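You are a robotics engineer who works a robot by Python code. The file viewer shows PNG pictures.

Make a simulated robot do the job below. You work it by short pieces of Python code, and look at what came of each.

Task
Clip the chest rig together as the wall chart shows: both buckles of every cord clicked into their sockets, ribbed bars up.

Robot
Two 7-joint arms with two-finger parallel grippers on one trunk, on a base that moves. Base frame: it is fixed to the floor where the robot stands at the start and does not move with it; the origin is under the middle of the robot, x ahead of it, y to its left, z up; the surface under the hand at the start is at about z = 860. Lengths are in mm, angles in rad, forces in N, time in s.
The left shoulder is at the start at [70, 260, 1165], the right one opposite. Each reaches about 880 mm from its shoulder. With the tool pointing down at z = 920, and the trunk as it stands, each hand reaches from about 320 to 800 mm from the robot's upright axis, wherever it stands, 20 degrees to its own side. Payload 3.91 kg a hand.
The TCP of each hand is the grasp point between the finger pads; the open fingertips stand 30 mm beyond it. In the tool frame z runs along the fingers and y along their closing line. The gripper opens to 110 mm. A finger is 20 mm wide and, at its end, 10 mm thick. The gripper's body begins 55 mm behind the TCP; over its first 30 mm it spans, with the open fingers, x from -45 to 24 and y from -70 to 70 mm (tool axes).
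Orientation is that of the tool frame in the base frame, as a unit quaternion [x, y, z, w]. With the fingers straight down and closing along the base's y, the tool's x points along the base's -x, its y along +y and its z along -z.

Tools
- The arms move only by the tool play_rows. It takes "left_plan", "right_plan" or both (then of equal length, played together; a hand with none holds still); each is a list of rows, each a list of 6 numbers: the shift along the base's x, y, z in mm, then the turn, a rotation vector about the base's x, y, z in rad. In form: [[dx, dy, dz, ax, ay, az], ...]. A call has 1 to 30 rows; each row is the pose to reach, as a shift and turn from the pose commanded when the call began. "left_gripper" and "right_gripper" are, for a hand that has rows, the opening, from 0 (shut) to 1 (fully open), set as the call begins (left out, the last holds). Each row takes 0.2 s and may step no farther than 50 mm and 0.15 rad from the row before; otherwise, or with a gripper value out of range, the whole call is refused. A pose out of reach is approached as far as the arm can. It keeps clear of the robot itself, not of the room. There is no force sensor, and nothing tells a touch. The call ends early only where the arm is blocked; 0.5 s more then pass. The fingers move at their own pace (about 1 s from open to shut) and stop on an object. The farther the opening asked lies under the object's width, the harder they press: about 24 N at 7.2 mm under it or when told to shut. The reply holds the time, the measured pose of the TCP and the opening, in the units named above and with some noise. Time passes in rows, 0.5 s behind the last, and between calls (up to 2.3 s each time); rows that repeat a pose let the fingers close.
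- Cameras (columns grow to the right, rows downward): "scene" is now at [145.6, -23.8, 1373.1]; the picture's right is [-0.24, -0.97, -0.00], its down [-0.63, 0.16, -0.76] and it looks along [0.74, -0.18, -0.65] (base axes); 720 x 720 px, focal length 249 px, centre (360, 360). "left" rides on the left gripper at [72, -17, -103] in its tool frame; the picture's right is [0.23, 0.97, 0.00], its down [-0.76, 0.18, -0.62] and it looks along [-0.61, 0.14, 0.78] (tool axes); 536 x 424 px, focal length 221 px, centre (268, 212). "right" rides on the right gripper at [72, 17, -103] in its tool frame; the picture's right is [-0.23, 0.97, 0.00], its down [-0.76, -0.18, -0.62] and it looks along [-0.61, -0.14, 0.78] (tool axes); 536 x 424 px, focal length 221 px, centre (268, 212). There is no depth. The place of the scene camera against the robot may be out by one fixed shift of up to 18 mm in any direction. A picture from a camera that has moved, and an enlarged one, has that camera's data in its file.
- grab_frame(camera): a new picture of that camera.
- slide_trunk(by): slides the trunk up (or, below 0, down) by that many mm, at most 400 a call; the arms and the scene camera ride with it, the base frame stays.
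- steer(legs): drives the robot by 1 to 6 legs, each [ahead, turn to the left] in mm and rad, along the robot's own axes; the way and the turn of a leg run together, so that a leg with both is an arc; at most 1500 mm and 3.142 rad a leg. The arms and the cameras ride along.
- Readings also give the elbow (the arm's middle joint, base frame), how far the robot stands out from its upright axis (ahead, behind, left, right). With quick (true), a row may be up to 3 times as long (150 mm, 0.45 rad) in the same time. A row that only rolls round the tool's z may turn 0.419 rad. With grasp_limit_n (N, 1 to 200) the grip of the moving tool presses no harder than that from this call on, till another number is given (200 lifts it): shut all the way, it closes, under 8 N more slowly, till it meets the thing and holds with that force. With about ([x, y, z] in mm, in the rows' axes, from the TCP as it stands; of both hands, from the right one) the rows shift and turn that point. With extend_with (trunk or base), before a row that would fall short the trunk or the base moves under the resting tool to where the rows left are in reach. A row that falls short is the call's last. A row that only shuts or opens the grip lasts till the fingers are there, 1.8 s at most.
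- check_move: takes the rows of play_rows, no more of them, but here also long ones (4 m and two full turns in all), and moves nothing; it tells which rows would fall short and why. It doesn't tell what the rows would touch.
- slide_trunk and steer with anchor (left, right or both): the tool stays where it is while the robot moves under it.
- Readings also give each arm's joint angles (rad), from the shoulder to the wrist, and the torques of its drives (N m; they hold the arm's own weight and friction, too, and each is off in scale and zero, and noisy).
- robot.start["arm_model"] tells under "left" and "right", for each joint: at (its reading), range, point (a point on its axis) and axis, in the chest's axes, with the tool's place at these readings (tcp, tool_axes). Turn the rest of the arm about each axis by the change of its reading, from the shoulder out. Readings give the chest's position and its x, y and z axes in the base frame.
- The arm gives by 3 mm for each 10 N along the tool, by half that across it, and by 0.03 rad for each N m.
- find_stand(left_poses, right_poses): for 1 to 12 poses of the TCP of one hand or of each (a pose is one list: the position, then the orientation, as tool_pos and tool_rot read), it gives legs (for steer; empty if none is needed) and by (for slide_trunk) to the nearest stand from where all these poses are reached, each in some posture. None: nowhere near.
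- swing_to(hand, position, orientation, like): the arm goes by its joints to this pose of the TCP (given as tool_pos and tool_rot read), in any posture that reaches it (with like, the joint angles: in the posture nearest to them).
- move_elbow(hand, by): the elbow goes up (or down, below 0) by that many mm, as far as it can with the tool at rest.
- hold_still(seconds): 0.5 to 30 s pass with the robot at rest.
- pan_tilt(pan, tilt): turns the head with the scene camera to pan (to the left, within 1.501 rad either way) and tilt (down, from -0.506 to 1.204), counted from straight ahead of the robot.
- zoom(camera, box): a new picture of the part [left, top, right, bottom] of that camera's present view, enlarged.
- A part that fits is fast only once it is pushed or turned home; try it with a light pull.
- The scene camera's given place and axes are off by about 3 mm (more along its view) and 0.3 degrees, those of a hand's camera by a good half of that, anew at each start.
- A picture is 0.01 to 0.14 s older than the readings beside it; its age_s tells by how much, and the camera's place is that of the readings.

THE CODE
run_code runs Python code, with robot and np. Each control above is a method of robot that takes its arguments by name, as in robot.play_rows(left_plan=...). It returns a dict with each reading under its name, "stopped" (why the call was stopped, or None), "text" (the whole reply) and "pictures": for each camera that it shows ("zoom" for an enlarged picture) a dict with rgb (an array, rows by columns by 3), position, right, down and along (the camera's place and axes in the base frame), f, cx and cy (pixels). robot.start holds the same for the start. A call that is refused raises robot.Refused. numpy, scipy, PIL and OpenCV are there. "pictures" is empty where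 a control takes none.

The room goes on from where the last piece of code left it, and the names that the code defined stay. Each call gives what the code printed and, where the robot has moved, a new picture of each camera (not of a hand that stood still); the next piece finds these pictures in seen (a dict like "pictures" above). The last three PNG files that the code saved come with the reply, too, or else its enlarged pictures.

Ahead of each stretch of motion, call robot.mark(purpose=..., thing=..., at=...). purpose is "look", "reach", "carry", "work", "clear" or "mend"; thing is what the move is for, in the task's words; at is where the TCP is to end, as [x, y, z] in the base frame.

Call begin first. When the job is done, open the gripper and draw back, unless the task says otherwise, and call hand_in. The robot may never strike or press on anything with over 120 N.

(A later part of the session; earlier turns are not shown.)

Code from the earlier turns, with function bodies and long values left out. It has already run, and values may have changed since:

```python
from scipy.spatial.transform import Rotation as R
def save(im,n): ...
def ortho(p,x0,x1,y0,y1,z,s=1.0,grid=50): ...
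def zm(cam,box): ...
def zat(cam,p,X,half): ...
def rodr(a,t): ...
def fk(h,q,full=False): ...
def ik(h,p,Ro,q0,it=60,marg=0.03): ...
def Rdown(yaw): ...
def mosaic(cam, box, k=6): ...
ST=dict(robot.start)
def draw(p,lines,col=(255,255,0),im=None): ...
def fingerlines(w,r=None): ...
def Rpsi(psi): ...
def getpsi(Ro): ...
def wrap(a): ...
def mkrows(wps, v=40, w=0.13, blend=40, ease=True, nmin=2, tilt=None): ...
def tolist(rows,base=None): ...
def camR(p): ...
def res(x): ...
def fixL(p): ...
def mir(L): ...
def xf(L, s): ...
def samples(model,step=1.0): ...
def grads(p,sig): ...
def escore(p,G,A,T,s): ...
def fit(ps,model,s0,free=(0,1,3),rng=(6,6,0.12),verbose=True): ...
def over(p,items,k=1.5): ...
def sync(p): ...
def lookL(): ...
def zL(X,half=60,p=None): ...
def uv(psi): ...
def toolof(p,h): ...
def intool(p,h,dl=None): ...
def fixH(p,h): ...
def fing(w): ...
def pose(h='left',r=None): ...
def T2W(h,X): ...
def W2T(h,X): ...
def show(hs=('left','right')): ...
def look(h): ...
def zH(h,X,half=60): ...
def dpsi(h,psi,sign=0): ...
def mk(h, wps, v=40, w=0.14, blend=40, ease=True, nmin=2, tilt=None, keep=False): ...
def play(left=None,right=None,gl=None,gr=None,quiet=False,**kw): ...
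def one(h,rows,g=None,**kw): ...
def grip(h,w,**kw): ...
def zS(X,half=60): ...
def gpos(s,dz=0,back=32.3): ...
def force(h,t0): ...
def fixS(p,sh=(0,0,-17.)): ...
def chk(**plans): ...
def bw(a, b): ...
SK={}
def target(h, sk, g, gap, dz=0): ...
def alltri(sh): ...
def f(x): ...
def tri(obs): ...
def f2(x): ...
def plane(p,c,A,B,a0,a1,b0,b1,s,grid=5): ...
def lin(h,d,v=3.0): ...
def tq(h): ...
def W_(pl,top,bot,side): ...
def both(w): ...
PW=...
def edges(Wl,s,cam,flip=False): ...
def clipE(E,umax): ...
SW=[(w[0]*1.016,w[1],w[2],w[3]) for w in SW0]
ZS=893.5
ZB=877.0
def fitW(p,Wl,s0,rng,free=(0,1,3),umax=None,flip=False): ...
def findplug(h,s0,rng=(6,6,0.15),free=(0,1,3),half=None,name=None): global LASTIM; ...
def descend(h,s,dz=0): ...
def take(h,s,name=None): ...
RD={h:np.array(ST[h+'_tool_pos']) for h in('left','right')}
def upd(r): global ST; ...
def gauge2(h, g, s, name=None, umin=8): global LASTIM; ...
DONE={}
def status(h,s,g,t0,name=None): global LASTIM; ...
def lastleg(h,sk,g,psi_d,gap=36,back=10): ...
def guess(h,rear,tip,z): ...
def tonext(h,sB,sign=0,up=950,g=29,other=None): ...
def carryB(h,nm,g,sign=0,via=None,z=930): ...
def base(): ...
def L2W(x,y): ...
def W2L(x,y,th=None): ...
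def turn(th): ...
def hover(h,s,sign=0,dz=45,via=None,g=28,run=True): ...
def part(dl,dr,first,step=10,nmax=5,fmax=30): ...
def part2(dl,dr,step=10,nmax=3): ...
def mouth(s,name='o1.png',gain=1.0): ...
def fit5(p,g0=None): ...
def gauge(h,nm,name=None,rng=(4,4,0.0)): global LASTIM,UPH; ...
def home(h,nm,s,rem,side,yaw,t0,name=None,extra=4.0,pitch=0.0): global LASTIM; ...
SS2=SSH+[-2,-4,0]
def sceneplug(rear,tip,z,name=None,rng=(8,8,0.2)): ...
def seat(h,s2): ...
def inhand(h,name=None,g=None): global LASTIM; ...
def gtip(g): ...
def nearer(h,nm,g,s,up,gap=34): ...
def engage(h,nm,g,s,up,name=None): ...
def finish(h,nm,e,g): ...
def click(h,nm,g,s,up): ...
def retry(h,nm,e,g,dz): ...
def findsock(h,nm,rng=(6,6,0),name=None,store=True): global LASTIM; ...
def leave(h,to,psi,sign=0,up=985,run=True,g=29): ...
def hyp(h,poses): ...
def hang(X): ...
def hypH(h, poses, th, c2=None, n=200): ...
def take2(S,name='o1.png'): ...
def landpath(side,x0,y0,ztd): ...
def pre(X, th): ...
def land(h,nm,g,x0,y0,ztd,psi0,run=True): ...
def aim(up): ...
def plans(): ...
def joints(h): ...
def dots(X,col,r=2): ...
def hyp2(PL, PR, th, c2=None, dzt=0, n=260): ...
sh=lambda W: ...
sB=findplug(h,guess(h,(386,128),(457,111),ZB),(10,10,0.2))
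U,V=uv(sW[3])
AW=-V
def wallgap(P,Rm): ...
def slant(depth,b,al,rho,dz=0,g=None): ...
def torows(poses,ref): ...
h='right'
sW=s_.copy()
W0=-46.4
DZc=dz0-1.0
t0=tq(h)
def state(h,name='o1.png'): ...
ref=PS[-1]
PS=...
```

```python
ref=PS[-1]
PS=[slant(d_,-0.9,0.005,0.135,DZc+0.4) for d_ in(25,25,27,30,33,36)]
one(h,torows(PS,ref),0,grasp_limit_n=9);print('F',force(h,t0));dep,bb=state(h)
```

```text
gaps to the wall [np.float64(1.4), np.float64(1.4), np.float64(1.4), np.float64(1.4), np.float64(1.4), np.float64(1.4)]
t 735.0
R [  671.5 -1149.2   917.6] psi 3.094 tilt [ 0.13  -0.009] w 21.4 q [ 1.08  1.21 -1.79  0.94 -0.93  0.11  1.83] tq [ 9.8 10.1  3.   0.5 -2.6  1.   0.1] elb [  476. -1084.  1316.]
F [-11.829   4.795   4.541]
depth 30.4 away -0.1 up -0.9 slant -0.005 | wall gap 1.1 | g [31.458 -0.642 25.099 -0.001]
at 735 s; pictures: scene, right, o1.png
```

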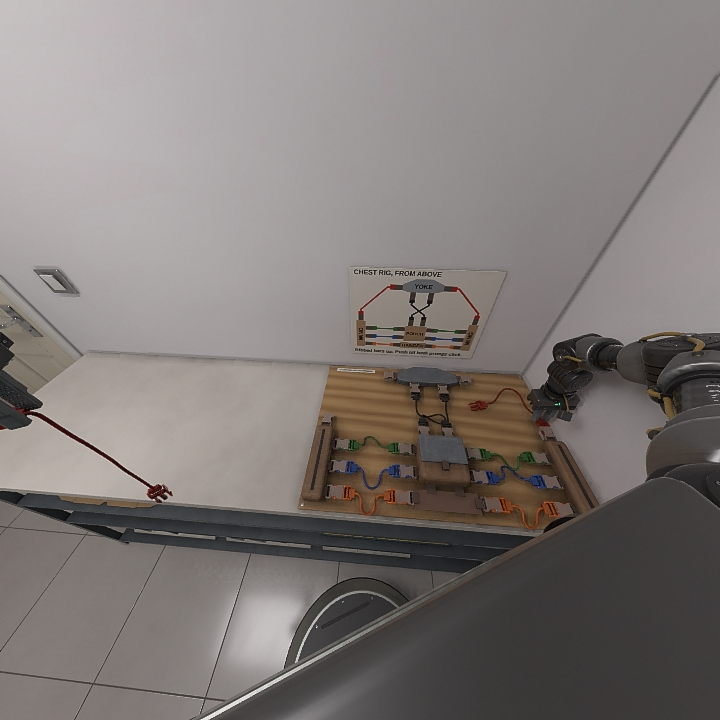

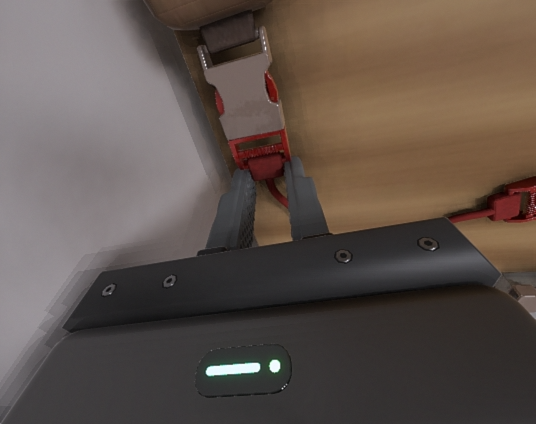

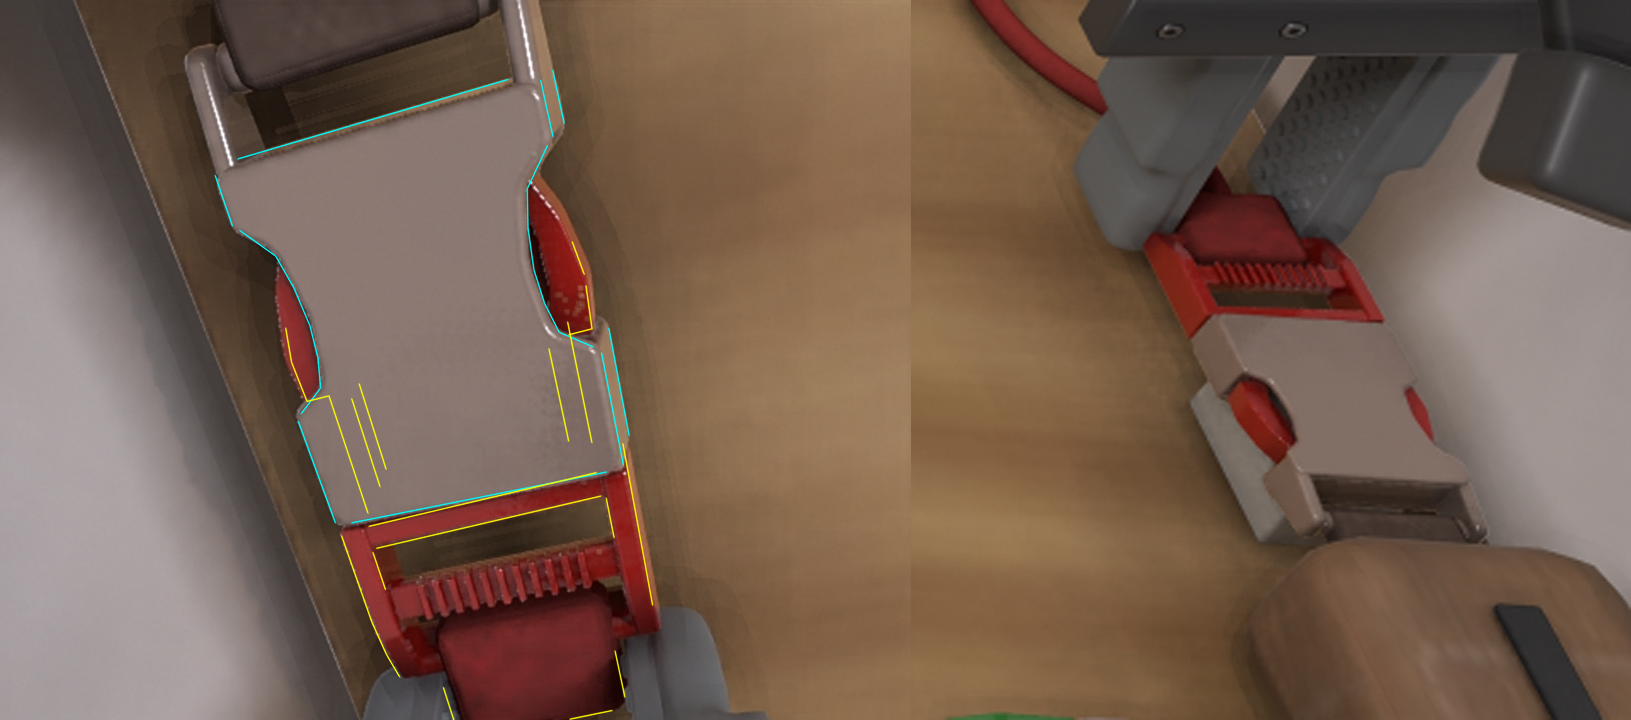

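```python
ref=PS[-1];p1=RD[h].copy()
PS=[slant(d_,-0.7,0.005,0.135,DZc+0.2) for d_ in(32,28.3)]
one(h,torows(PS,ref));print('F',force(h,t0),'came back',(p1-RD[h])@U);dep,bb=state(h)
pw=zH(h,T2W(h,[40,0,25]),85);s2,_,_=fitW(pw,SW,sW,(2.5,2.5,0),(0,1));DONE['WTR']=plane(pw,s2[:3]+[0,0,4.5],-U,-V,-38,32,-22,22,9,grid=0);save(DONE['WTR'],'o2.png')
Sx=fixS(robot.grab_frame(camera='scene')['pictures']['scene'],SS2)
p=fixS(zat('scene',Sx,sB[:3],24),SS2);s,E,sc=fitW(p,PW,sB,(10,10,0.25));print('scene B',s[:4],sc,sB)
p=fixS(zat('scene',Sx,[760,-1060,880],50),SS2);save(ortho(p,620,900,-1210,-900,878,3),'o3.png')
```

```text
gaps to the wall [np.float64(1.6), np.float64(1.6)]
t 735.8
R [  674.6 -1149.9   919.3] psi 3.089 tilt [0.126 0.005] w 21.5 q [ 1.09  1.18 -1.8   0.88 -0.96  0.14  1.8 ] tq [14.   9.   5.1 -2.   1.1 -0.4 -0.1] elb [  480. -1075.  1308.]
F [ 1.947 -0.093 -0.928] came back 3.126505961778719
depth 31.4 away 0.4 up 1.4 slant -0.006 | wall gap 1.1 | g [33.771 -0.495 25.099 -0.004]
scene B [ 728.732 -976.498  877.       1.822] 0.7702396686317085 [ 729.85  -979.443  877.       1.83 ]
at 736 s; pictures: scene, o1.png, o2.png, o3.png
```

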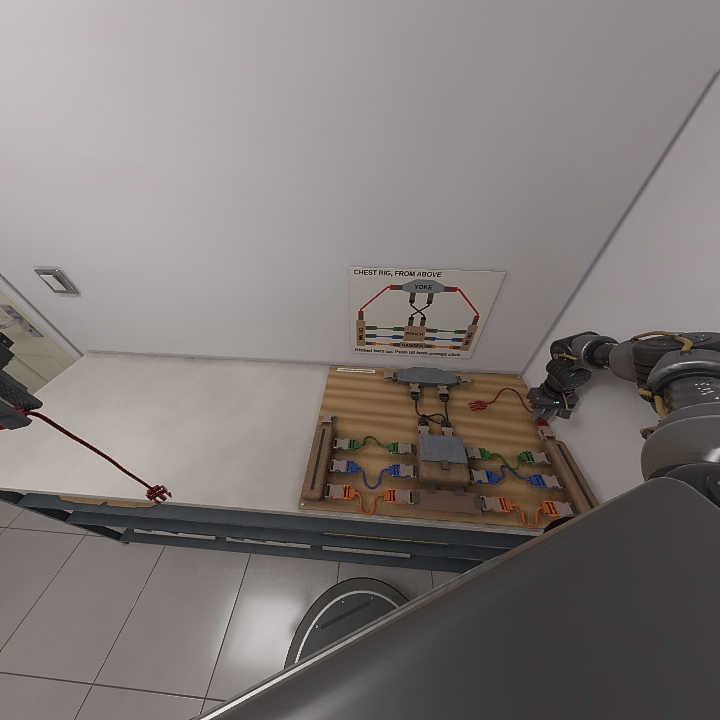

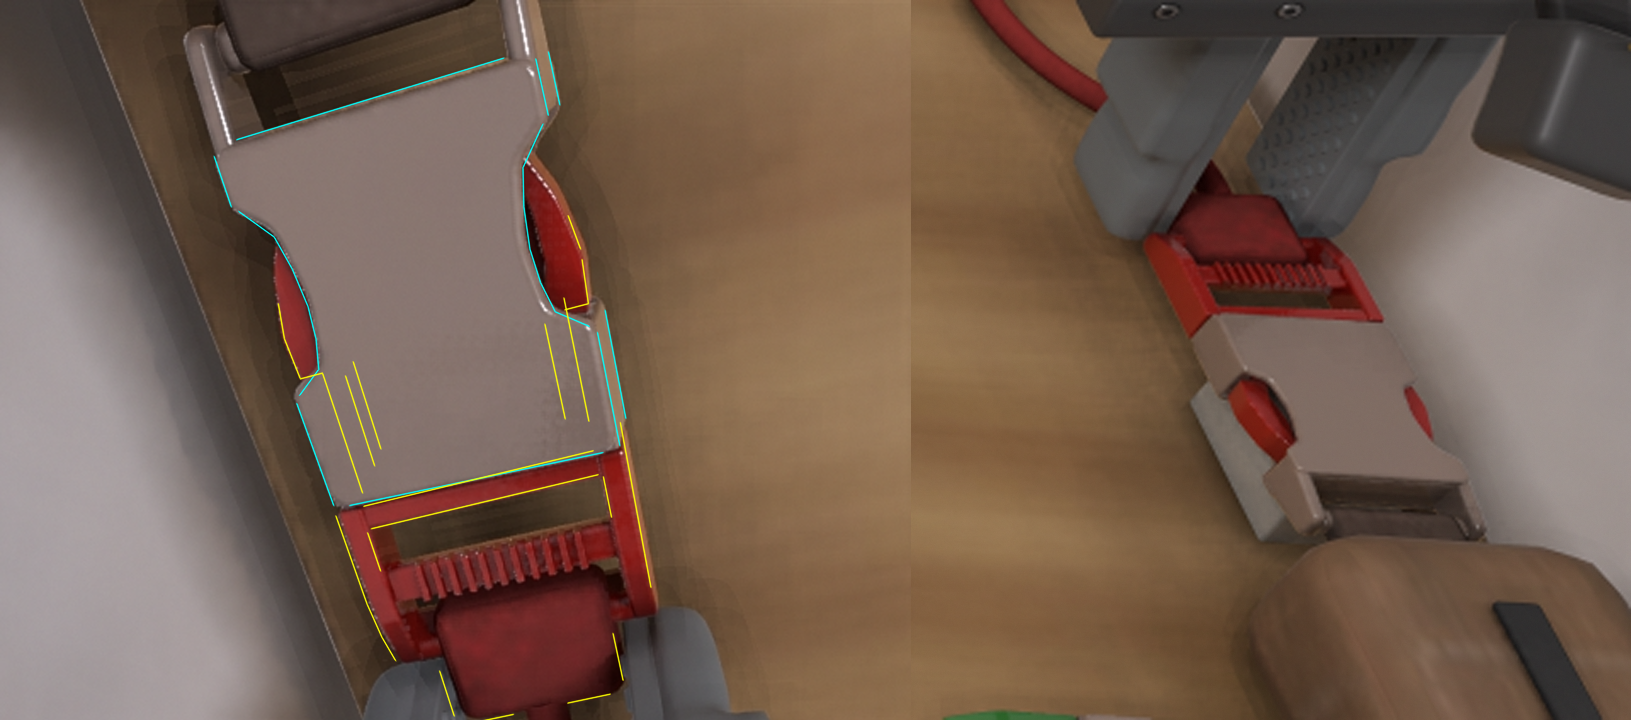

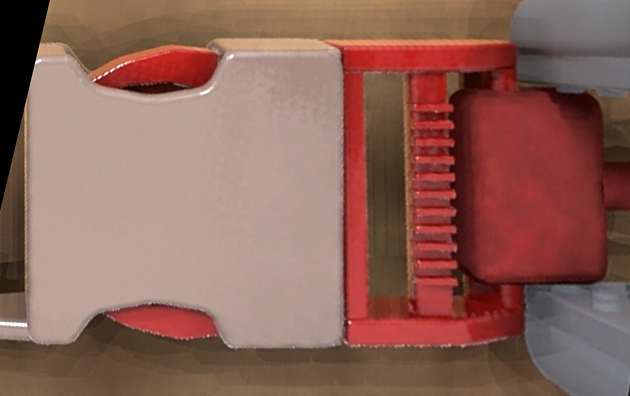

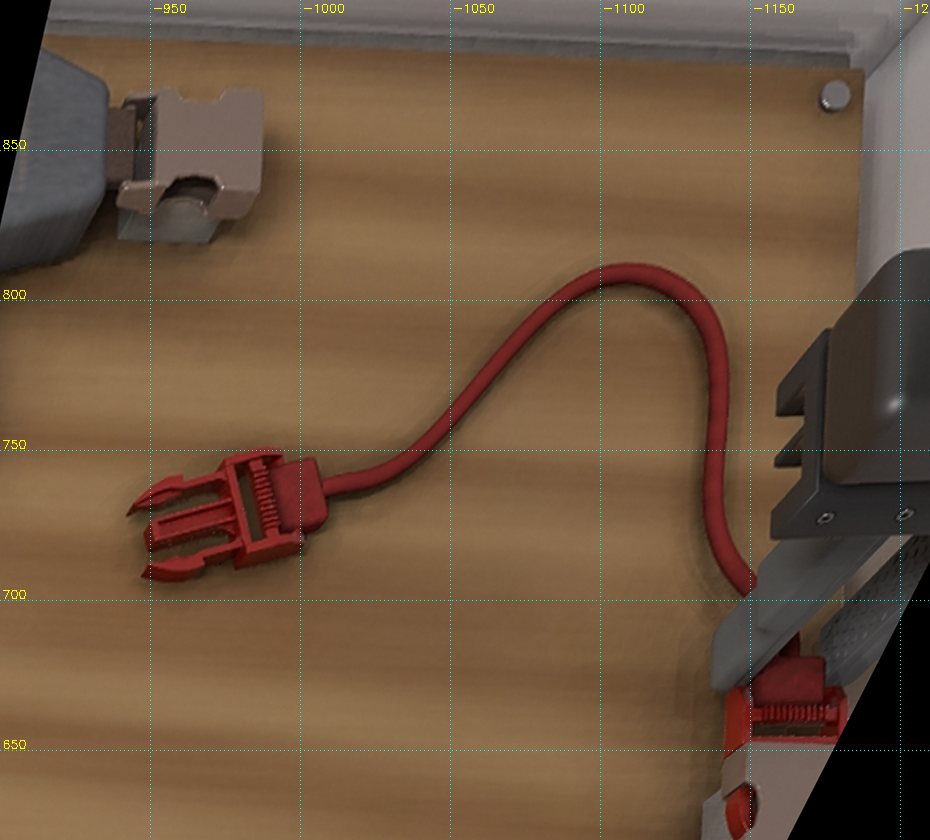

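```python
h='right';look(h);sB=np.array([729.5,-978.5,ZB,1.825])
def offwall():
    p0,R0=pose(h);psi0=getpsi(R0);G=gpos(sB,42,35);d=dpsi(h,sB[3],1);a=p0-22*R0[:,2]+[2,1,0]
    rows=mk(h,[[*a,0,9],[690,-1095,965,0.35,14],[725,-1040,965,d*0.55],[*G,d]],v=20,w=0.145,blend=[8,20,20],keep=True)
    corr=R.from_matrix(Rpsi(psi0)@R0.T).as_rotvec();out=[];gaps=[]
    for dp,Rz in rows:
        f_=np.clip(((dp@AW)-4)/35,0,1);Rr=Rz*R.from_rotvec(corr*f_);out.append((dp,Rr));Rm=Rr.as_matrix()@R0
        pts=np.array([[x,y,z] for x in(-22.4,22.4) for y in(-55.5,55.5) for z in(-55,-105)]+[[95,y,-100] for y in(-5,40)]+[[-45,y,-60] for y in(-18,18)])
        gaps.append(((p0+dp+pts@Rm.T-sW[:3])@AW).min()-W0)
    return out,np.round(gaps,1)
rows,gaps=offwall();print(gaps);print([round(float((rows[i+1][1]*rows[i][1].inv()).magnitude()),3) for i in range(len(rows)-1)]);chk(right=rows)
G=gpos(sB,42,35);G0=gpos(sB,-1)
pre_=[[690,-1095,965,-2.8],[725,-1040,965,-0.5],[*G,1.825],[*G0,1.825]]
YS=[[790,-1035,930,1.7],[832,-1055,925,1.53],[833,-1047,919,1.53],[835,-1006,919,1.53]]
Lp=lambda c2,th:[[c2[0]+490*np.cos(th)-333*np.sin(th),c2[1]+490*np.sin(th)+333*np.cos(th),1311,th+1.6]]
c0,t0_=base()
for c2,th,dz in((c0,t0_,0),(c0,t0_,-50),(c0,0.5,0),(c0,0.62,0),(c0+[20,8],t0_,0)):
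    L_=Lp(c2,th);L_[0][2]+=dz
    print(dz,end=' ');hyp2(L_,pre_+YS,th,c2,dz,n=170)
```

```text
[  1.6   2.7   4.6  10.7  18.8  27.4  38.9  48.   52.7  47.5  41.9  37.9  35.6  35.1  36.5  39.1  37.9  38.8  41.7  46.7  53.8  62.9  73.9  86.2
  99.3 107.3 111.2 110.4 110.9 112.5 115.4 119.5 124.7 131.  132.7 134.8 137.8 141.3 141.1 141.5 141.8]
[0.0, 0.002, 0.06, 0.093, 0.093, 0.095, 0.143, 0.143, 0.143, 0.143, 0.143, 0.143, 0.143, 0.143, 0.143, 0.143, 0.143, 0.143, 0.143, 0.143, 0.143, 0.143, 0.143, 0.143, 0.143, 0.143, 0.143, 0.143, 0.143, 0.143, 0.143, 0.143, 0.143, 0.143, 0.143, 0.143, 0.143, 0.143, 0.1, 0.043]
41 every row is in reach
0 th 0.38 [  54.8 -602.8] right hand would fall short: row 7, 8, 9, 10 (row 7: joint 3 at its end (1 is at the shoulder); short by 36.0 mm and 0.07 rad; the last pose is in reach with the trunk mo
-50 th 0.38 [  54.8 -602.8] right hand would fall short: row 7, 8, 9, 10 (row 7: joint 3 at its end (1 is at the shoulder); short by 21.0 mm and 0.035 rad; the last pose is in reach with the trunk m
0 th 0.50 [  54.8 -602.8] right hand would fall short: row 7, 8, 9, 10 (row 7: joint 3 at its end (1 is at the shoulder); short by 9.0 mm and 0.017 rad; the last pose is in reach with the trunk mo
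0 th 0.62 [  54.8 -602.8] right hand would fall short: row 8, 9, 10 (row 8: joint 3 at its end (1 is at the shoulder); short by 32.0 mm and 0.122 rad; the last pose is in reach with the trunk move
0 th 0.38 [  74.8 -594.8] right hand would fall short: row 7, 8, 9, 10 (row 7: joint 3 at its end (1 is at the shoulder); short by 15.0 mm and 0.035 rad; the last pose is in reach with the trunk m
at 736 s; pictures: scene
```

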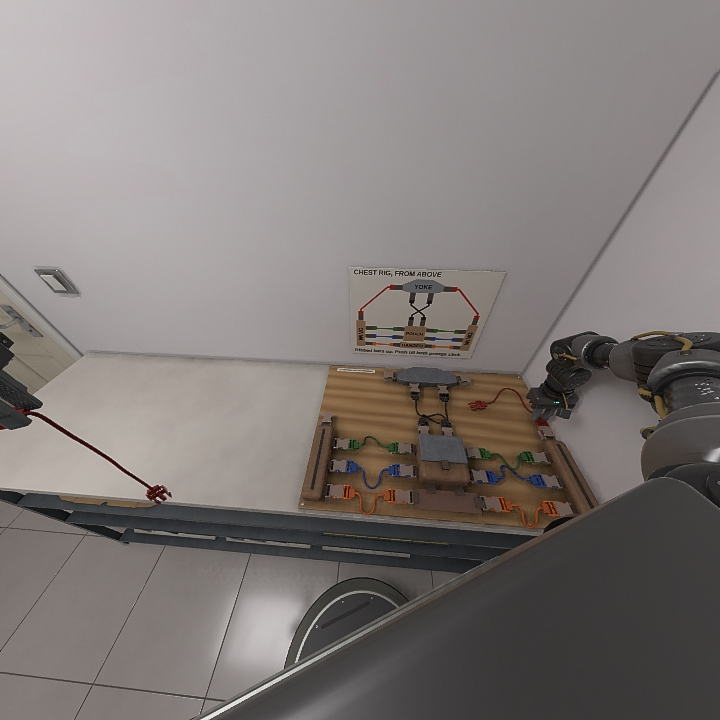

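```python
for c2,th,dz in((c0,t0_,-120),(c0,0.5,-60),(c0,0.5,-100),(c0+[22,9],0.5,0),(c0+[22,9],0.5,-50),(c0+[24,10],t0_,-60),(c0+[22,9],0.45,-60)):
    L_=Lp(c2,th);L_[0][2]+=dz
    print(dz,end=' ');hyp2(L_,pre_+YS,th,c2,dz,n=130)
```

```text
-120 th 0.38 [  54.8 -602.8] right hand would fall short: row 7, 8, 9, 10 (row 7: joint 3, 7 at its end (1 is at the shoulder); short by 10.0 mm and 0.017 rad;
-60 th 0.50 [  54.8 -602.8] right hand would fall short: row 8, 9, 10 (row 8: joint 3 at its end (1 is at the shoulder); short by 45.0 mm and 0.157 rad; the l
-100 th 0.50 [  54.8 -602.8] right hand would fall short: row 8, 9, 10 (row 8: joint 3, 7 at its end (1 is at the shoulder); short by 42.0 mm and 0.157 rad; an
0 th 0.50 [  76.8 -593.8] right hand would fall short: row 8, 9, 10 (row 8: joint 3 at its end (1 is at the shoulder); short by 36.0 mm and 0.14 rad; the la
-50 th 0.50 [  76.8 -593.8] right hand would fall short: row 8, 9, 10 (row 8: joint 3 at its end (1 is at the shoulder); short by 28.0 mm and 0.105 rad; anoth
-60 th 0.38 [  78.8 -592.8] right hand would fall short: row 8, 9, 10 (row 8: joint 3 at its end (1 is at the shoulder); short by 44.0 mm and 0.157 rad; anoth
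-60 th 0.45 [  76.8 -593.8] right hand would fall short: row 8, 9, 10 (row 8: joint 3 at its end (1 is at the shoulder); short by 35.0 mm and 0.122 rad; anoth
at 736 s; pictures: scene
```

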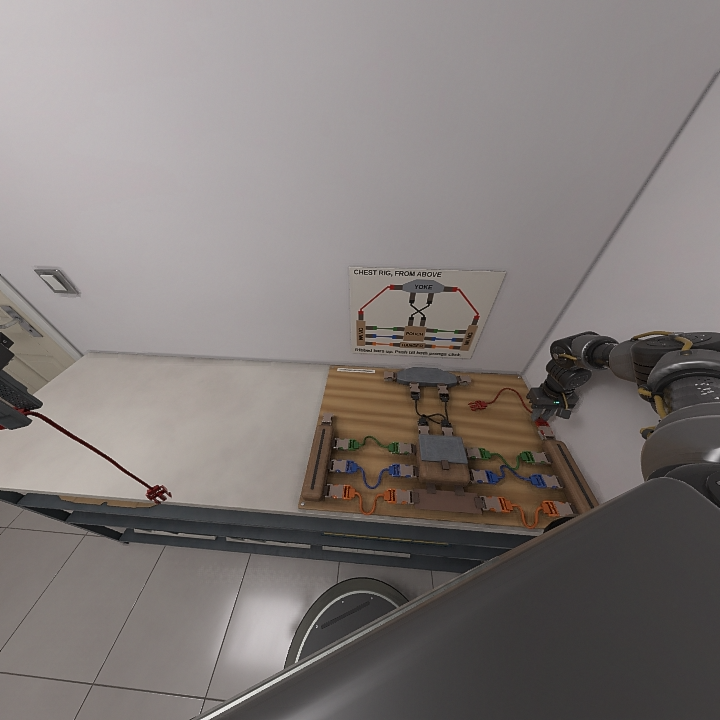

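```python
pre2=[[690,-1095,965,-2.8],[725,-1040,965,-0.5],[760,-1020,935,1.4]]
YS2=[[831,-1052,925,1.53],[833,-1047,919,1.53],[835,-1006,919,1.53]]
for c2,th,dz in((c0,0.65,-40),(c0,0.75,0),(c0,0.75,-60),(c0+[22,9],0.62,0),(c0+[22,9],0.62,-50),(c0,0.55,-140),(c0,0.62,-100),(c0+[22,9],0.5,-120)):
    L_=Lp(c2,th);L_[0][2]+=dz
    print(dz,end=' ');hyp2(L_,pre2+YS2,th,c2,dz,n=120)
qq=lambda X,psi:[*map(float,X),*map(float,R.from_matrix(Rpsi(psi)).as_quat())]
print(robot.find_stand(right_poses=[qq(gpos(sB),1.825),qq([832,-1052,925],1.53),qq([835,-1006,919],1.53)])['text'][:300])
```

```text
-40 th 0.65 [  54.8 -602.8] right hand would fall short: row 6, 7, 8 (row 6: joint 3, 4 at its end (1 is at the shoulder); short by 17.0 mm and 0.03
0 th 0.75 [  54.8 -602.8] right hand would fall short: row 6, 7, 8 (row 6: the arm is stretched; short by 26.0 mm and 0.035 rad; the last pose is 
-60 th 0.75 [  54.8 -602.8] right hand would fall short: row 6, 7 (row 6: joint 3 at its end (1 is at the shoulder); short by 4.0 mm and 0.0 rad; an
0 th 0.62 [  76.8 -593.8] right hand would fall short: row 6, 7, 8 (row 6: joint 3 at its end (1 is at the shoulder); short by 15.0 mm and 0.017 r
-50 th 0.62 [  76.8 -593.8] right hand would fall short: row 6, 7 (row 6: joint 3, 4 at its end (1 is at the shoulder); short by 5.0 mm and 0.0 rad;
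-140 th 0.55 [  54.8 -602.8] right hand would fall short: row 6, 7, 8 (row 6: joint 3 at its end (1 is at the shoulder); short by 38.0 mm and 0.052 r
-100 th 0.62 [  54.8 -602.8] right hand would fall short: row 6, 7, 8 (row 6: joint 3 at its end (1 is at the shoulder); short by 28.0 mm and 0.035 r
-120 th 0.50 [  76.8 -593.8] right hand would fall short: row 6, 7, 8 (row 6: joint 3 at its end (1 is at the shoulder); short by 25.0 mm and 0.035 r
legs: [[0.0, 1.25], [-237.2, 0.0], [0.0, -0.988]]
by: -300.0
at 736 s; pictures: scene
```

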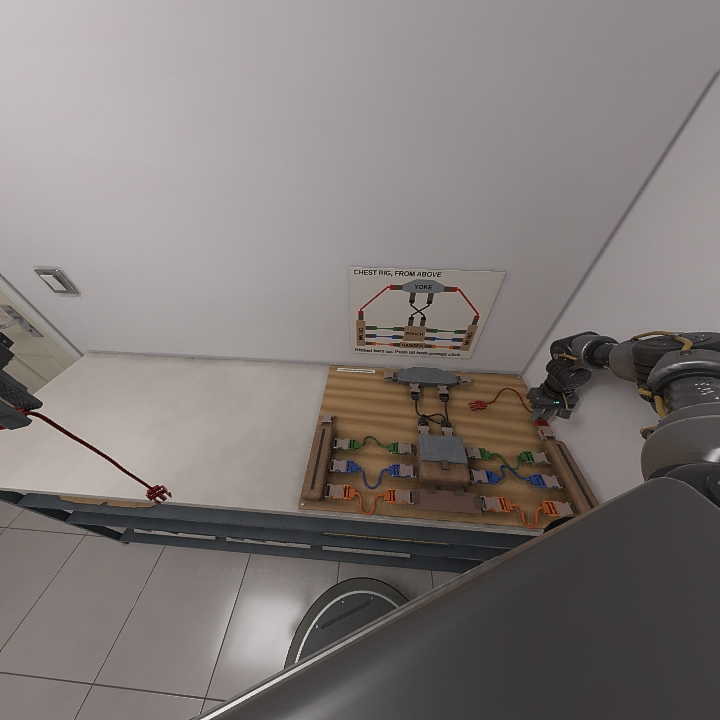

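```python
r=robot.grab_frame(camera='scene')
from PIL import Image
Image.fromarray(r['pictures']['scene']['rgb']).save('o1.png')
r=robot.grab_frame(camera='right')
Image.fromarray(r['pictures']['right']['rgb']).save('o2.png')
print(r['text'][:2500])
```

```text
taken
at 736 s; pictures: o1.png, o2.png
```

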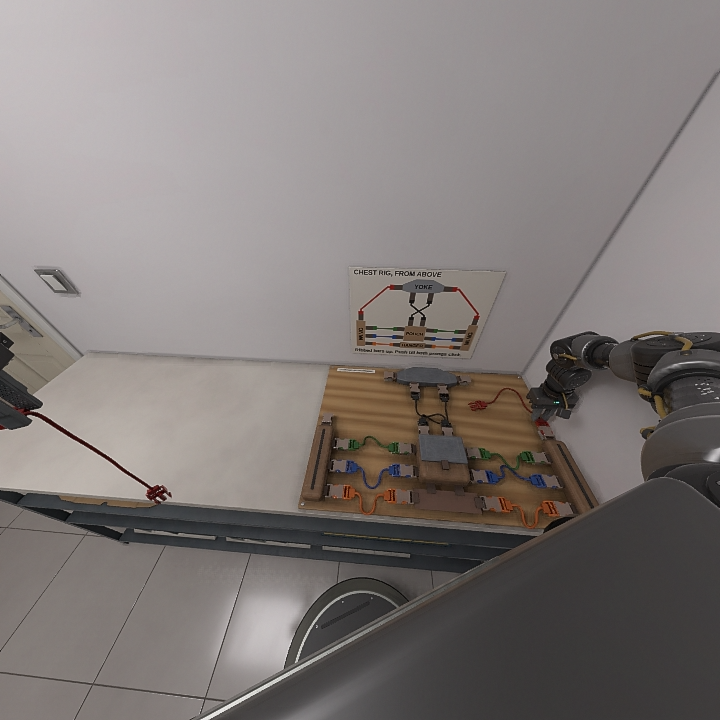

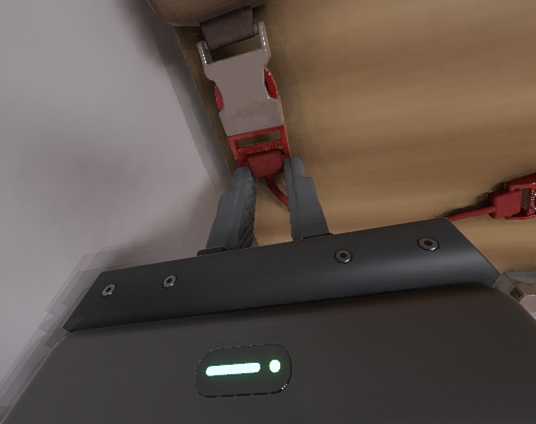

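```python
print(pre2,YS2,sB,SK['YSR'],SK['YSL'],SK['WTL'],base())
```

```text
[[690, -1095, 965, -2.8], [725, -1040, 965, -0.5], [760, -1020, 935, 1.4]] [[831, -1052, 925, 1.53], [833, -1047, 919, 1.53], [835, -1006, 919, 1.53]] [ 729.5   -978.5    877.       1.825] [ 835.2  -978.4   893.5     1.53] [ 848.    -658.     893.5     -1.612] [ 668.541 -467.06   893.5      3.101] (array([  54.8, -602.8]), np.float64(0.3840904580348835))
at 736 s; pictures: none, as the robot has not moved
```

```python
print({k:v for k,v in ST.items() if k not in('arm_model',)}.keys())
for k in ST:
    if 'elbow' in k or 'stand' in k or 'joint angles' in k or 'chest' in k: print(k,ST[k])
for dz in (20,40,60,90):
    print(dz,robot.check_move(left_plan=[[0,0,dz,0,0,0]])['text'][:200])
for c2,th,dzt in [(None,0.8,-60),(None,0.75,-70),(None,0.85,-50),((73,-591),0.75,-50),((73,-591),0.7,-60),((73,-591),0.75,-60),(None,0.65,-100)]:
    cc=base()[0] if c2 is None else np.array(c2,float)
    PL=Lp(cc,th);PL[0][2]+=dzt
    print(dzt,end=' ');hyp2(PL,pre2+YS2,th,c2,dzt,200)
```

```text
dict_keys(['stopped', 'text', 'clock', 'left_tool_pos', 'left_tool_rot', 'left_grip_width', 'left_joint angles', 'left_joint torques', 'left_elbow', 'right_tool_pos', 'right_tool_rot', 'right_grip_width', 'right_joint angles', 'right_joint torques', 'right_elbow', 'trunk travel left (down, up)', 'robot x, y, heading', 'stands out', 'chest position', 'chest axes', 'head pan, tilt', 'pictures', "left joints allow a turn about the tool's z of", "right joints allow a turn about the tool's z of"])
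left_joint angles [2.386, 0.686, -2.236, 1.888, -1.299, 0.545, 1.098]
left_elbow [148.5, -45.9, 1607.6]
right_joint angles [1.091, 1.183, -1.798, 0.878, -0.956, 0.14, 1.805]
right_elbow [480.0, -1075.4, 1308.2]
stands out [546.0, 284.0, 562.0, 795.0]
chest position [54.8, -602.8, 1394.9]
chest axes [[0.9271, 0.3747, 0.0001], [-0.3747, 0.9271, 0.0002], [0.0, -0.0002, 1.0]]
20 every row is in reach
40 every row is in reach
60 every row is in reach
90 every row is in reach
-60 th 0.80 [  54.8 -602.8] every row is in reach
-70 th 0.75 [  54.8 -602.8] every row is in reach
-50 th 0.85 [  54.8 -602.8] right hand would fall short: row 7 (row 7: the arm is stretched; short by 5.0 mm and 0.0 rad; another posture of the arm reaches the last pose; with extend_with the robot looks for a place from which 
-50 th 0.75 [  73. -591.] every row is in reach
-60 th 0.70 [  73. -591.] every row is in reach
-60 th 0.75 [  73. -591.] every row is in reach
-100 th 0.65 [  54.8 -602.8] right hand would fall short: row 6, 7, 8 (row 6: joint 3 at its end (1 is at the shoulder); short by 25.0 mm and 0.035 rad; another posture of the arm reaches the last pose; with extend_with the robot
at 736 s; pictures: scene
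```

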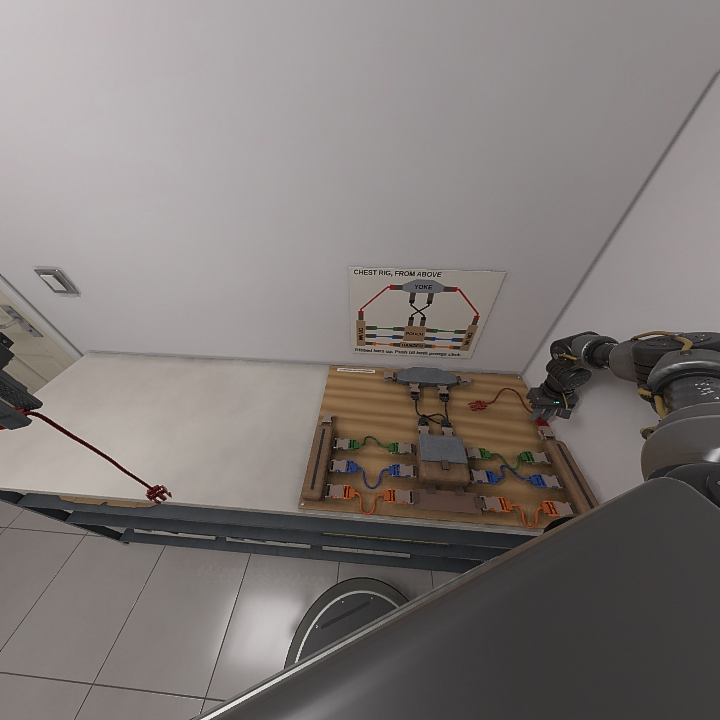

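```python
YM=[[q[0]+10,q[1]-6,q[2]-3,q[3]] for q in YS2]
for c2,th,dzt in [((75,-591),0.62,-70),((75,-591),0.62,-80),((75,-591),0.68,-70),((75,-591),0.75,-70),((75,-591),0.75,-80),((75,-591),0.8,-70)]:
    cc=np.array(c2,float)
    PL=Lp(cc,th)
    print(dzt,end=' ');hyp2(PL,pre2[:2]+[[738,-1012,903,1.825]]+YM,th,c2,dzt,200)
print(ST['trunk travel left (down, up)'],ST['robot x, y, heading'])
```

```text
-70 th 0.62 [  75. -591.] right hand would fall short: row 6, 7, 8 (row 6: joint 3 at its end (1 is at the shoulder); short by 18.0 mm and 0.052 rad; another posture of the arm reaches the last pose; with extend_with the robot
-80 th 0.62 [  75. -591.] right hand would fall short: row 6, 7, 8 (row 6: joint 3 at its end (1 is at the shoulder); short by 19.0 mm and 0.052 rad; another posture of the arm reaches the last pose; with extend_with the robot
-70 th 0.68 [  75. -591.] right hand would fall short: row 7 (row 7: joint 3, 4 at its end (1 is at the shoulder); short by 4.0 mm and 0.0 rad; another posture of the arm reaches the last pose; with extend_with the robot looks
-70 th 0.75 [  75. -591.] every row is in reach
-80 th 0.75 [  75. -591.] every row is in reach
-70 th 0.80 [  75. -591.] every row is in reach
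[-907.0, 33.0] [52.5, -603.5, 0.388]
at 736 s; pictures: scene
```

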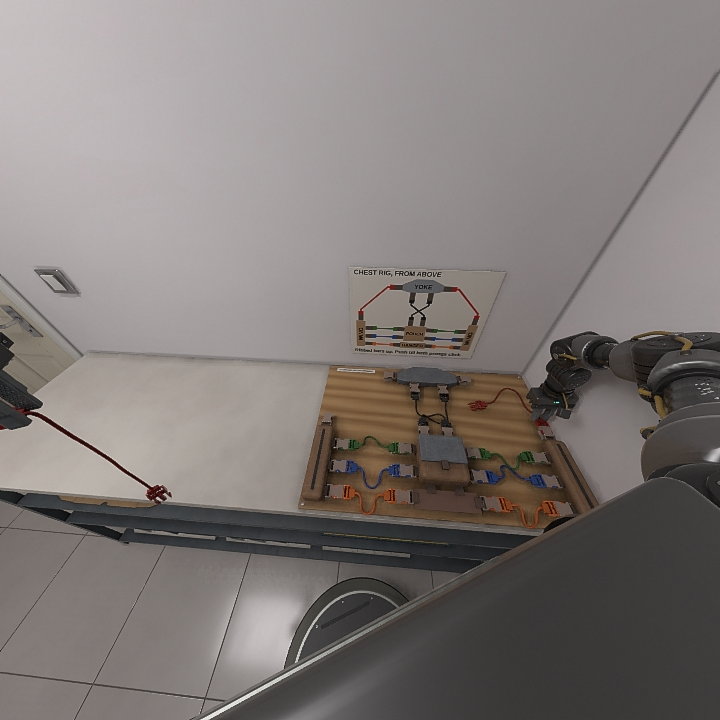

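```python
h='right'
robot.mark(purpose='clear',thing='red buckle clicked into the right wing top socket',at=[690,-1095,965])
grip(h,29,grasp_limit_n=200,quiet=True);look(h)
rows,gaps=offwall();print(gaps)
assert gaps.min()>-1.5 and chk(right=rows)
robot.mark(purpose='reach',thing='second buckle of the right red cord',at=list(gpos(sB,42,35)))
one(h,rows);look(h)
s=findplug(h,sB,name='o1.png')
print(ST['right_joint angles'],ST['right_elbow'])
```

```text
[  1.7   2.8   4.8  10.8  18.9  27.5  39.1  48.1  52.8  47.4  41.9  37.9  35.6  35.1  36.5  39.   37.9  38.8  41.8  46.8  53.9  63.   74.   86.3
  99.4 107.3 111.2 110.4 110.9 112.5 115.4 119.5 124.7 131.  132.7 134.8 137.8 141.3 141.1 141.5 141.8]
41 every row is in reach
t 746.2
R [  737.8 -1011.7   946.3] psi 1.827 tilt [0.004 0.002] w 28.5 q [ 1.46  0.98 -2.31  1.02 -0.8   0.34 -2.82] tq [17.1  2.5  4.4 -1.7  0.  -0.  -0. ] elb [  539. -1012.  1352.]
buckle [ 730.343 -978.747  877.       1.811] score 1.01 | free: z 877.2 pitch 0.01 roll 0.02 score 1.01
[1.463, 0.981, -2.306, 1.016, -0.805, 0.344, -2.815] [539.3, -1011.8, 1351.8]
at 746 s; pictures: scene, right, o1.png
```

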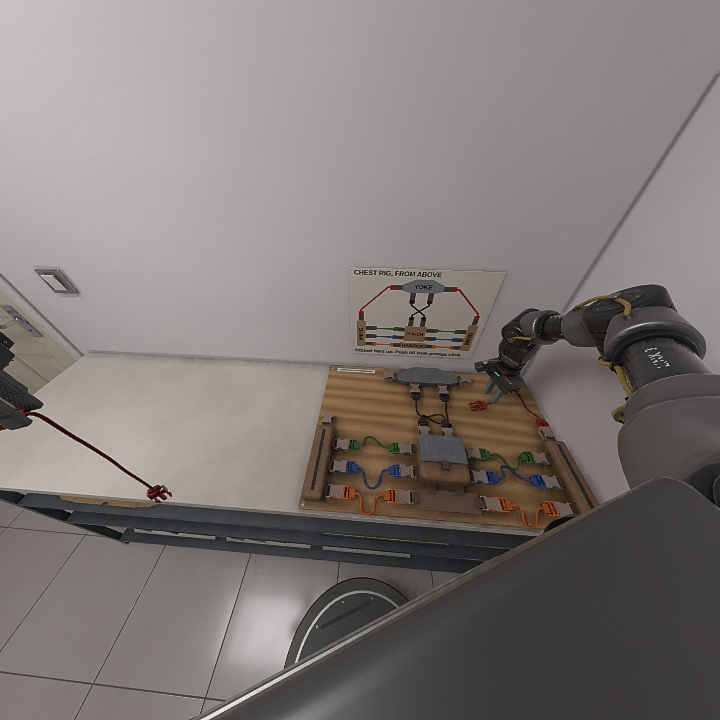

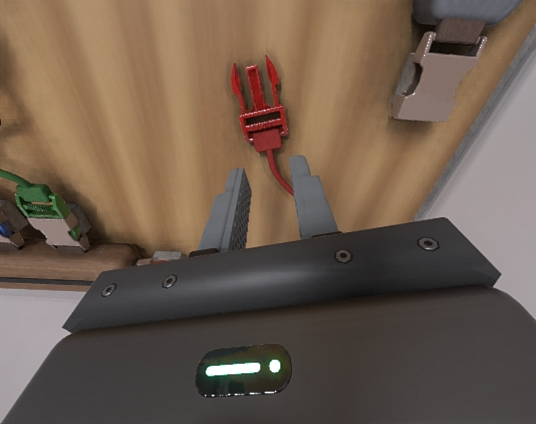

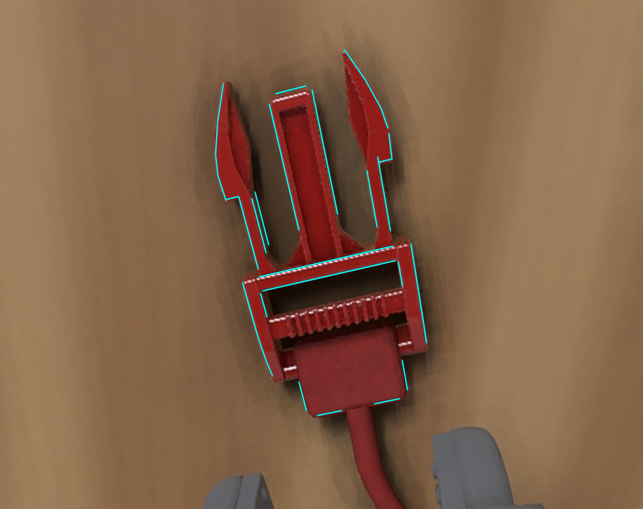

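```python
sB=s.copy()
robot.mark(purpose='reach',thing='second buckle of the right red cord (stand that also reaches the yoke side socket)',at=list(pose(h)[0]))
r=upd(robot.steer(legs=[[24,0.385]],anchor='right'));print(r['stopped'],base())
r=upd(robot.slide_trunk(by=-75,anchor='both'));print(r['stopped'],ST['chest position'])
look('left');look('right');show()
s=findplug(h,sB,name='o1.png')
p0=pose(h)[0];ps=getpsi(pose(h)[1])
print(robot.check_move(right_plan=[[float(q[0]-p0[0]),float(q[1]-p0[1]),float(q[2]-p0[2]),0,0,float(q[3]-ps)] for q in [[738,-1012,903,1.81],[780,-1040,930,1.65]]+YM])['text'])
```

```text
None (array([  74.9, -591. ]), np.float64(0.7655266723236195))
None [73.8, -590.0, 1321.0]
L [ 196.4   -9.2 1313.6] psi 2.368 tilt [0.002 0.003] w 21.4 q [ 2.51  0.62 -2.23  1.76 -1.42  0.7   0.97] tq [19.6 -4.   4.2 -5.8 -0.2 -0.4 -0.1] elb [ -46.  -66. 1569.]
R [  734.  -1014.5   945.2] psi 1.820 tilt [-0.     0.001] w 28.5 q [ 1.38  1.78 -1.92  1.37 -1.06  0.14 -3.01] tq [ 2.2  3.2  6.2 -0.9  0.   0.2  0. ] elb [  529. -1035.  1323.]
buckle [ 729.679 -978.432  877.       1.806] score 1.01 | free: z 877.1 pitch -0.02 roll -0.01 score 1.01
every row is in reach
at 754 s; pictures: scene, right, left, o1.png
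```

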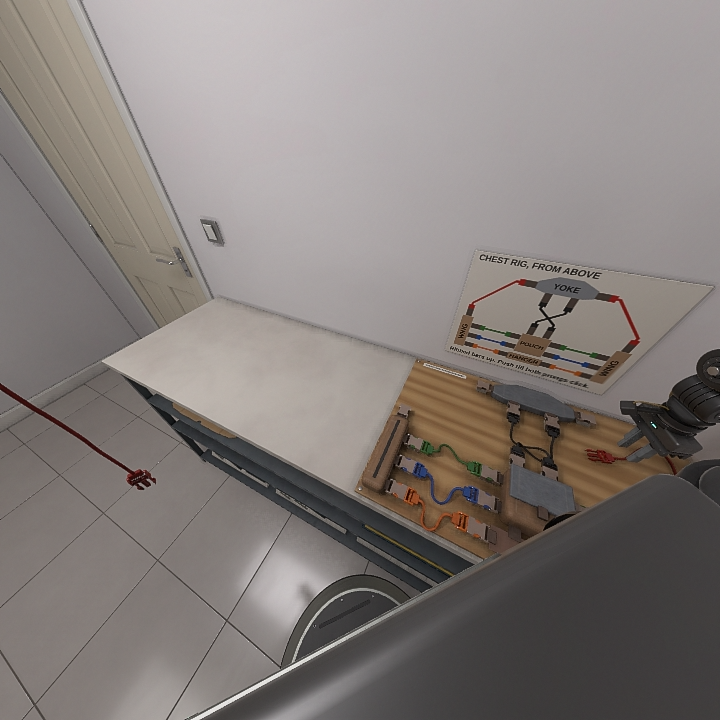

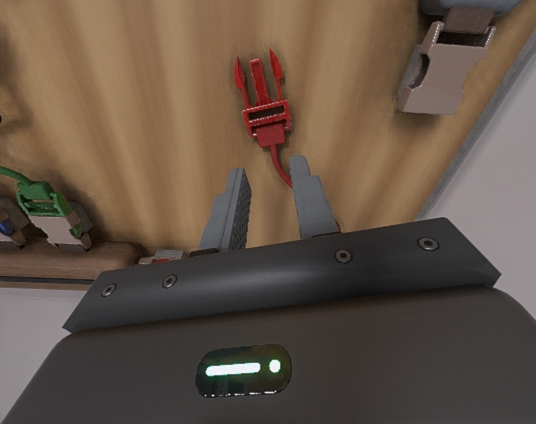

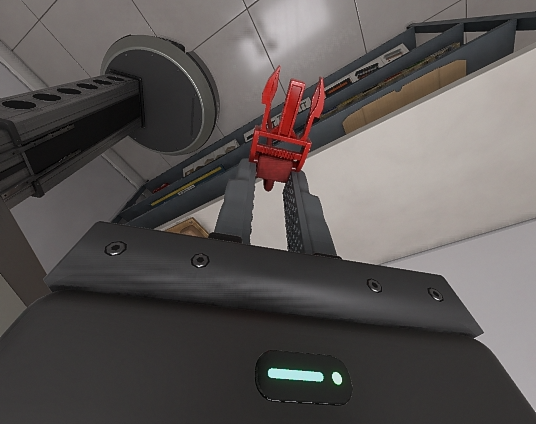

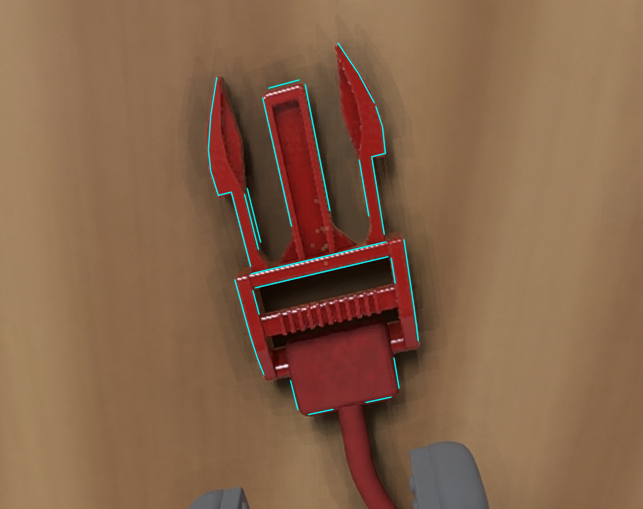

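```python
print(robot.start['arm_model']['right'].get('range') if isinstance(robot.start['arm_model']['right'],dict) else None)
sB=s.copy()
robot.mark(purpose='reach',thing='second buckle of the right red cord',at=list(gpos(sB)))
G=gpos(sB,0,35.0);d=dpsi(h,sB[3])
assert chk(right=mk(h,[[G[0],G[1],G[2]+20,d,14],[*G,d,9]],blend=8))
g=take(h,sB,'o1.png');show()
```

```text
[[-1.15192, 2.96706], [-0.40143, 2.56563], [-2.56563, 2.56563], [0.03491, 2.51327], [-1.46608, 1.46608], [-2.00713, 2.00713], [-3.00197, 3.00197]]
6 every row is in reach
at bottom, buckle in tool [33.984 -1.927 26.829] dpsi 0.006 z 903.75 score 1.12
gripped w 21.1
right in hand [33.119  0.317 26.485  0.003  0.003] score 1.14
grip z 26.99000000000001
L [ 196.6  -10.9 1313.2] psi 2.366 tilt [0.004 0.   ] w 21.4 q [ 2.5   0.62 -2.23  1.76 -1.42  0.7   0.97] tq [19.6 -5.2  4.  -6.  -0.3 -0.4 -0.2] elb [ -46.  -66. 1569.]
R [  738.9 -1010.1   904. ] psi 1.805 tilt [0.002 0.003] w 21.1 q [ 1.34  1.7  -2.07  1.32 -0.86  0.2  -2.92] tq [ 2.7  5.3  5.8 -1.  -0.   0.1 -0.1] elb [  547. -1020.  1313.]
at 757 s; pictures: scene, right, o1.png
```

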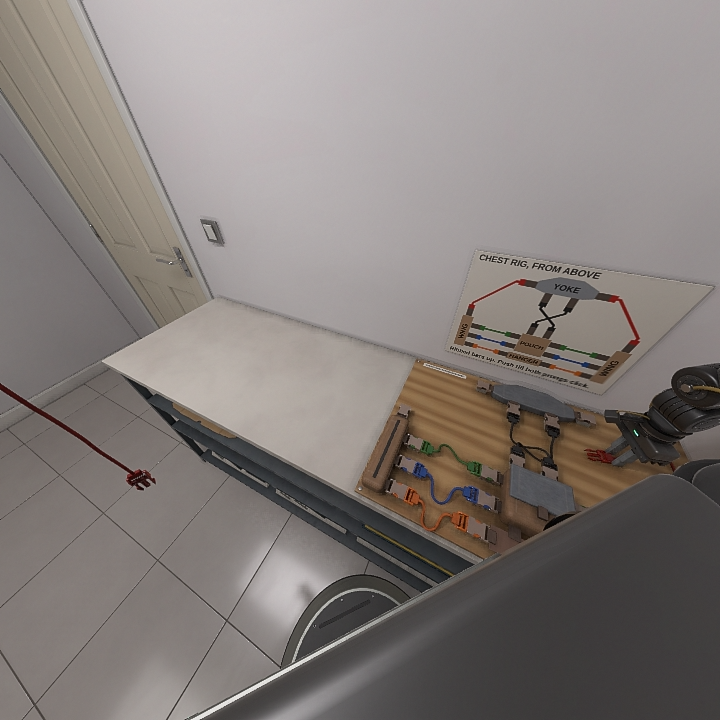

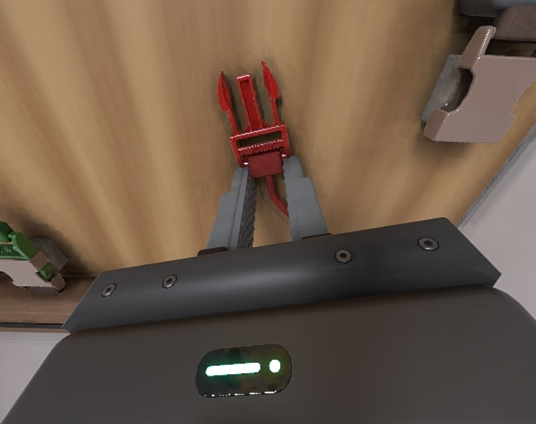

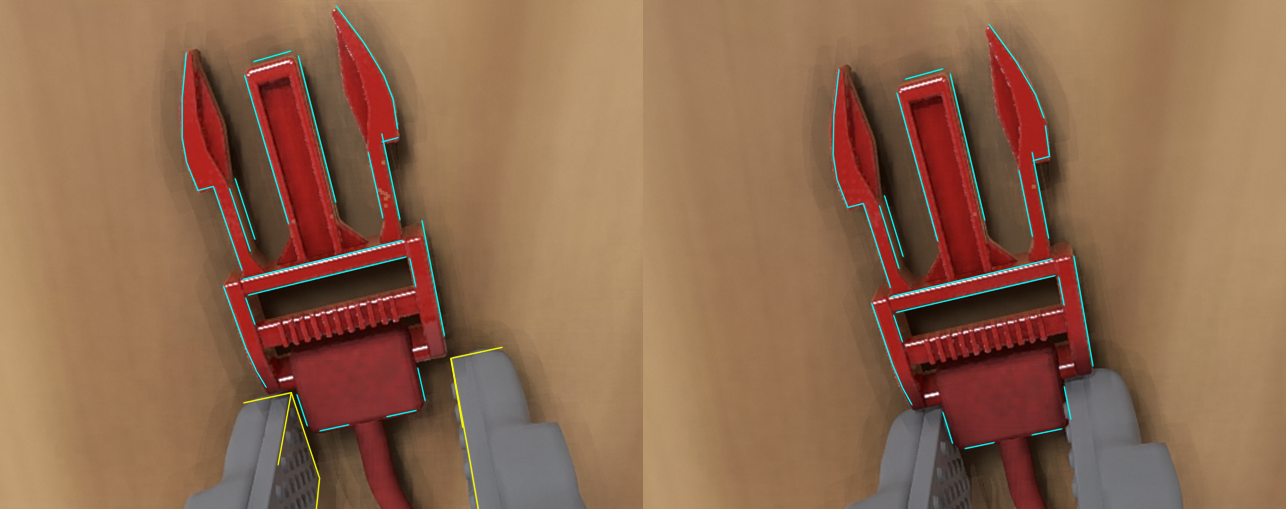

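```python
nm='YSR'
ps=zH(h,np.r_[SK[nm][:2],ZS]+20*uv(SK[nm][3])[0],70)
s_,Es,ss=fitW(ps,SW,np.r_[SK[nm][:2],ZS,SK[nm][3]],(6,6,0.08),(0,1,3));print(s_[:4],ss)
save(over(ps,[(Es,s_)],1.2),'o1.png')
```

```text
[ 836.219 -977.474  893.5      1.529] 0.8381688651012289
at 757 s; pictures: o1.png
```

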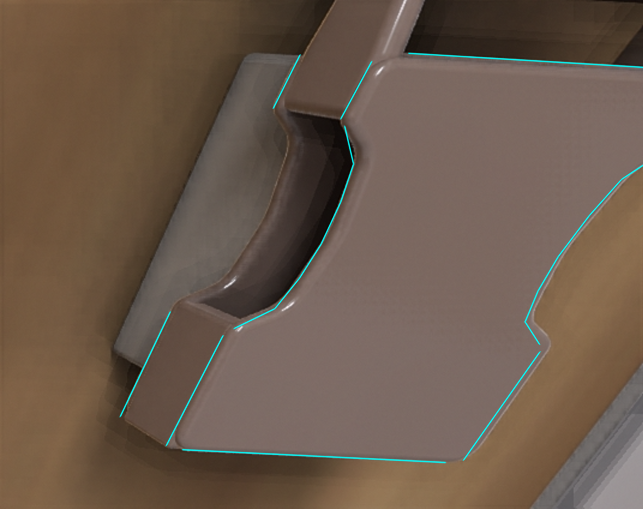

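```python
SK[nm]=np.array([835.8,-977.9,ZS,1.53])
carryB(h,nm,gtip(g),0,via=[778,-1056])
g_,s_,tip=gauge(h,nm,'o1.png');u2=gauge2(h,g_,s_,'o2.png')
```

```text
13 every row is in reach
t 759.8
R [  833.1 -1047.2   919.4] psi 1.540 tilt [-0.001 -0.004] w 21.1 q [ 1.16  1.38 -2.06  0.61 -0.89  0.64 -2.87] tq [ 7.3 10.2  3.1 -3.8 -0.1  0.1 -0. ] elb [ 620. -934. 1270.]
YSR: g [32.817 -0.056 27.672  0.006 -0.009] (0.98) | socket [ 833.5 -977.7] (0.66, yaw -0.006) z by size 893.2 | tip along -5.3 side 0.6 UP -2.0 yaw 0.003 | tcp z 918.9/919.4
   scene: socket score 0.70 shift [ 0.6 -7.2], prongs up -2.6 (score 0.85, median 0.45)
at 760 s; pictures: scene, right, o1.png, o2.png
```

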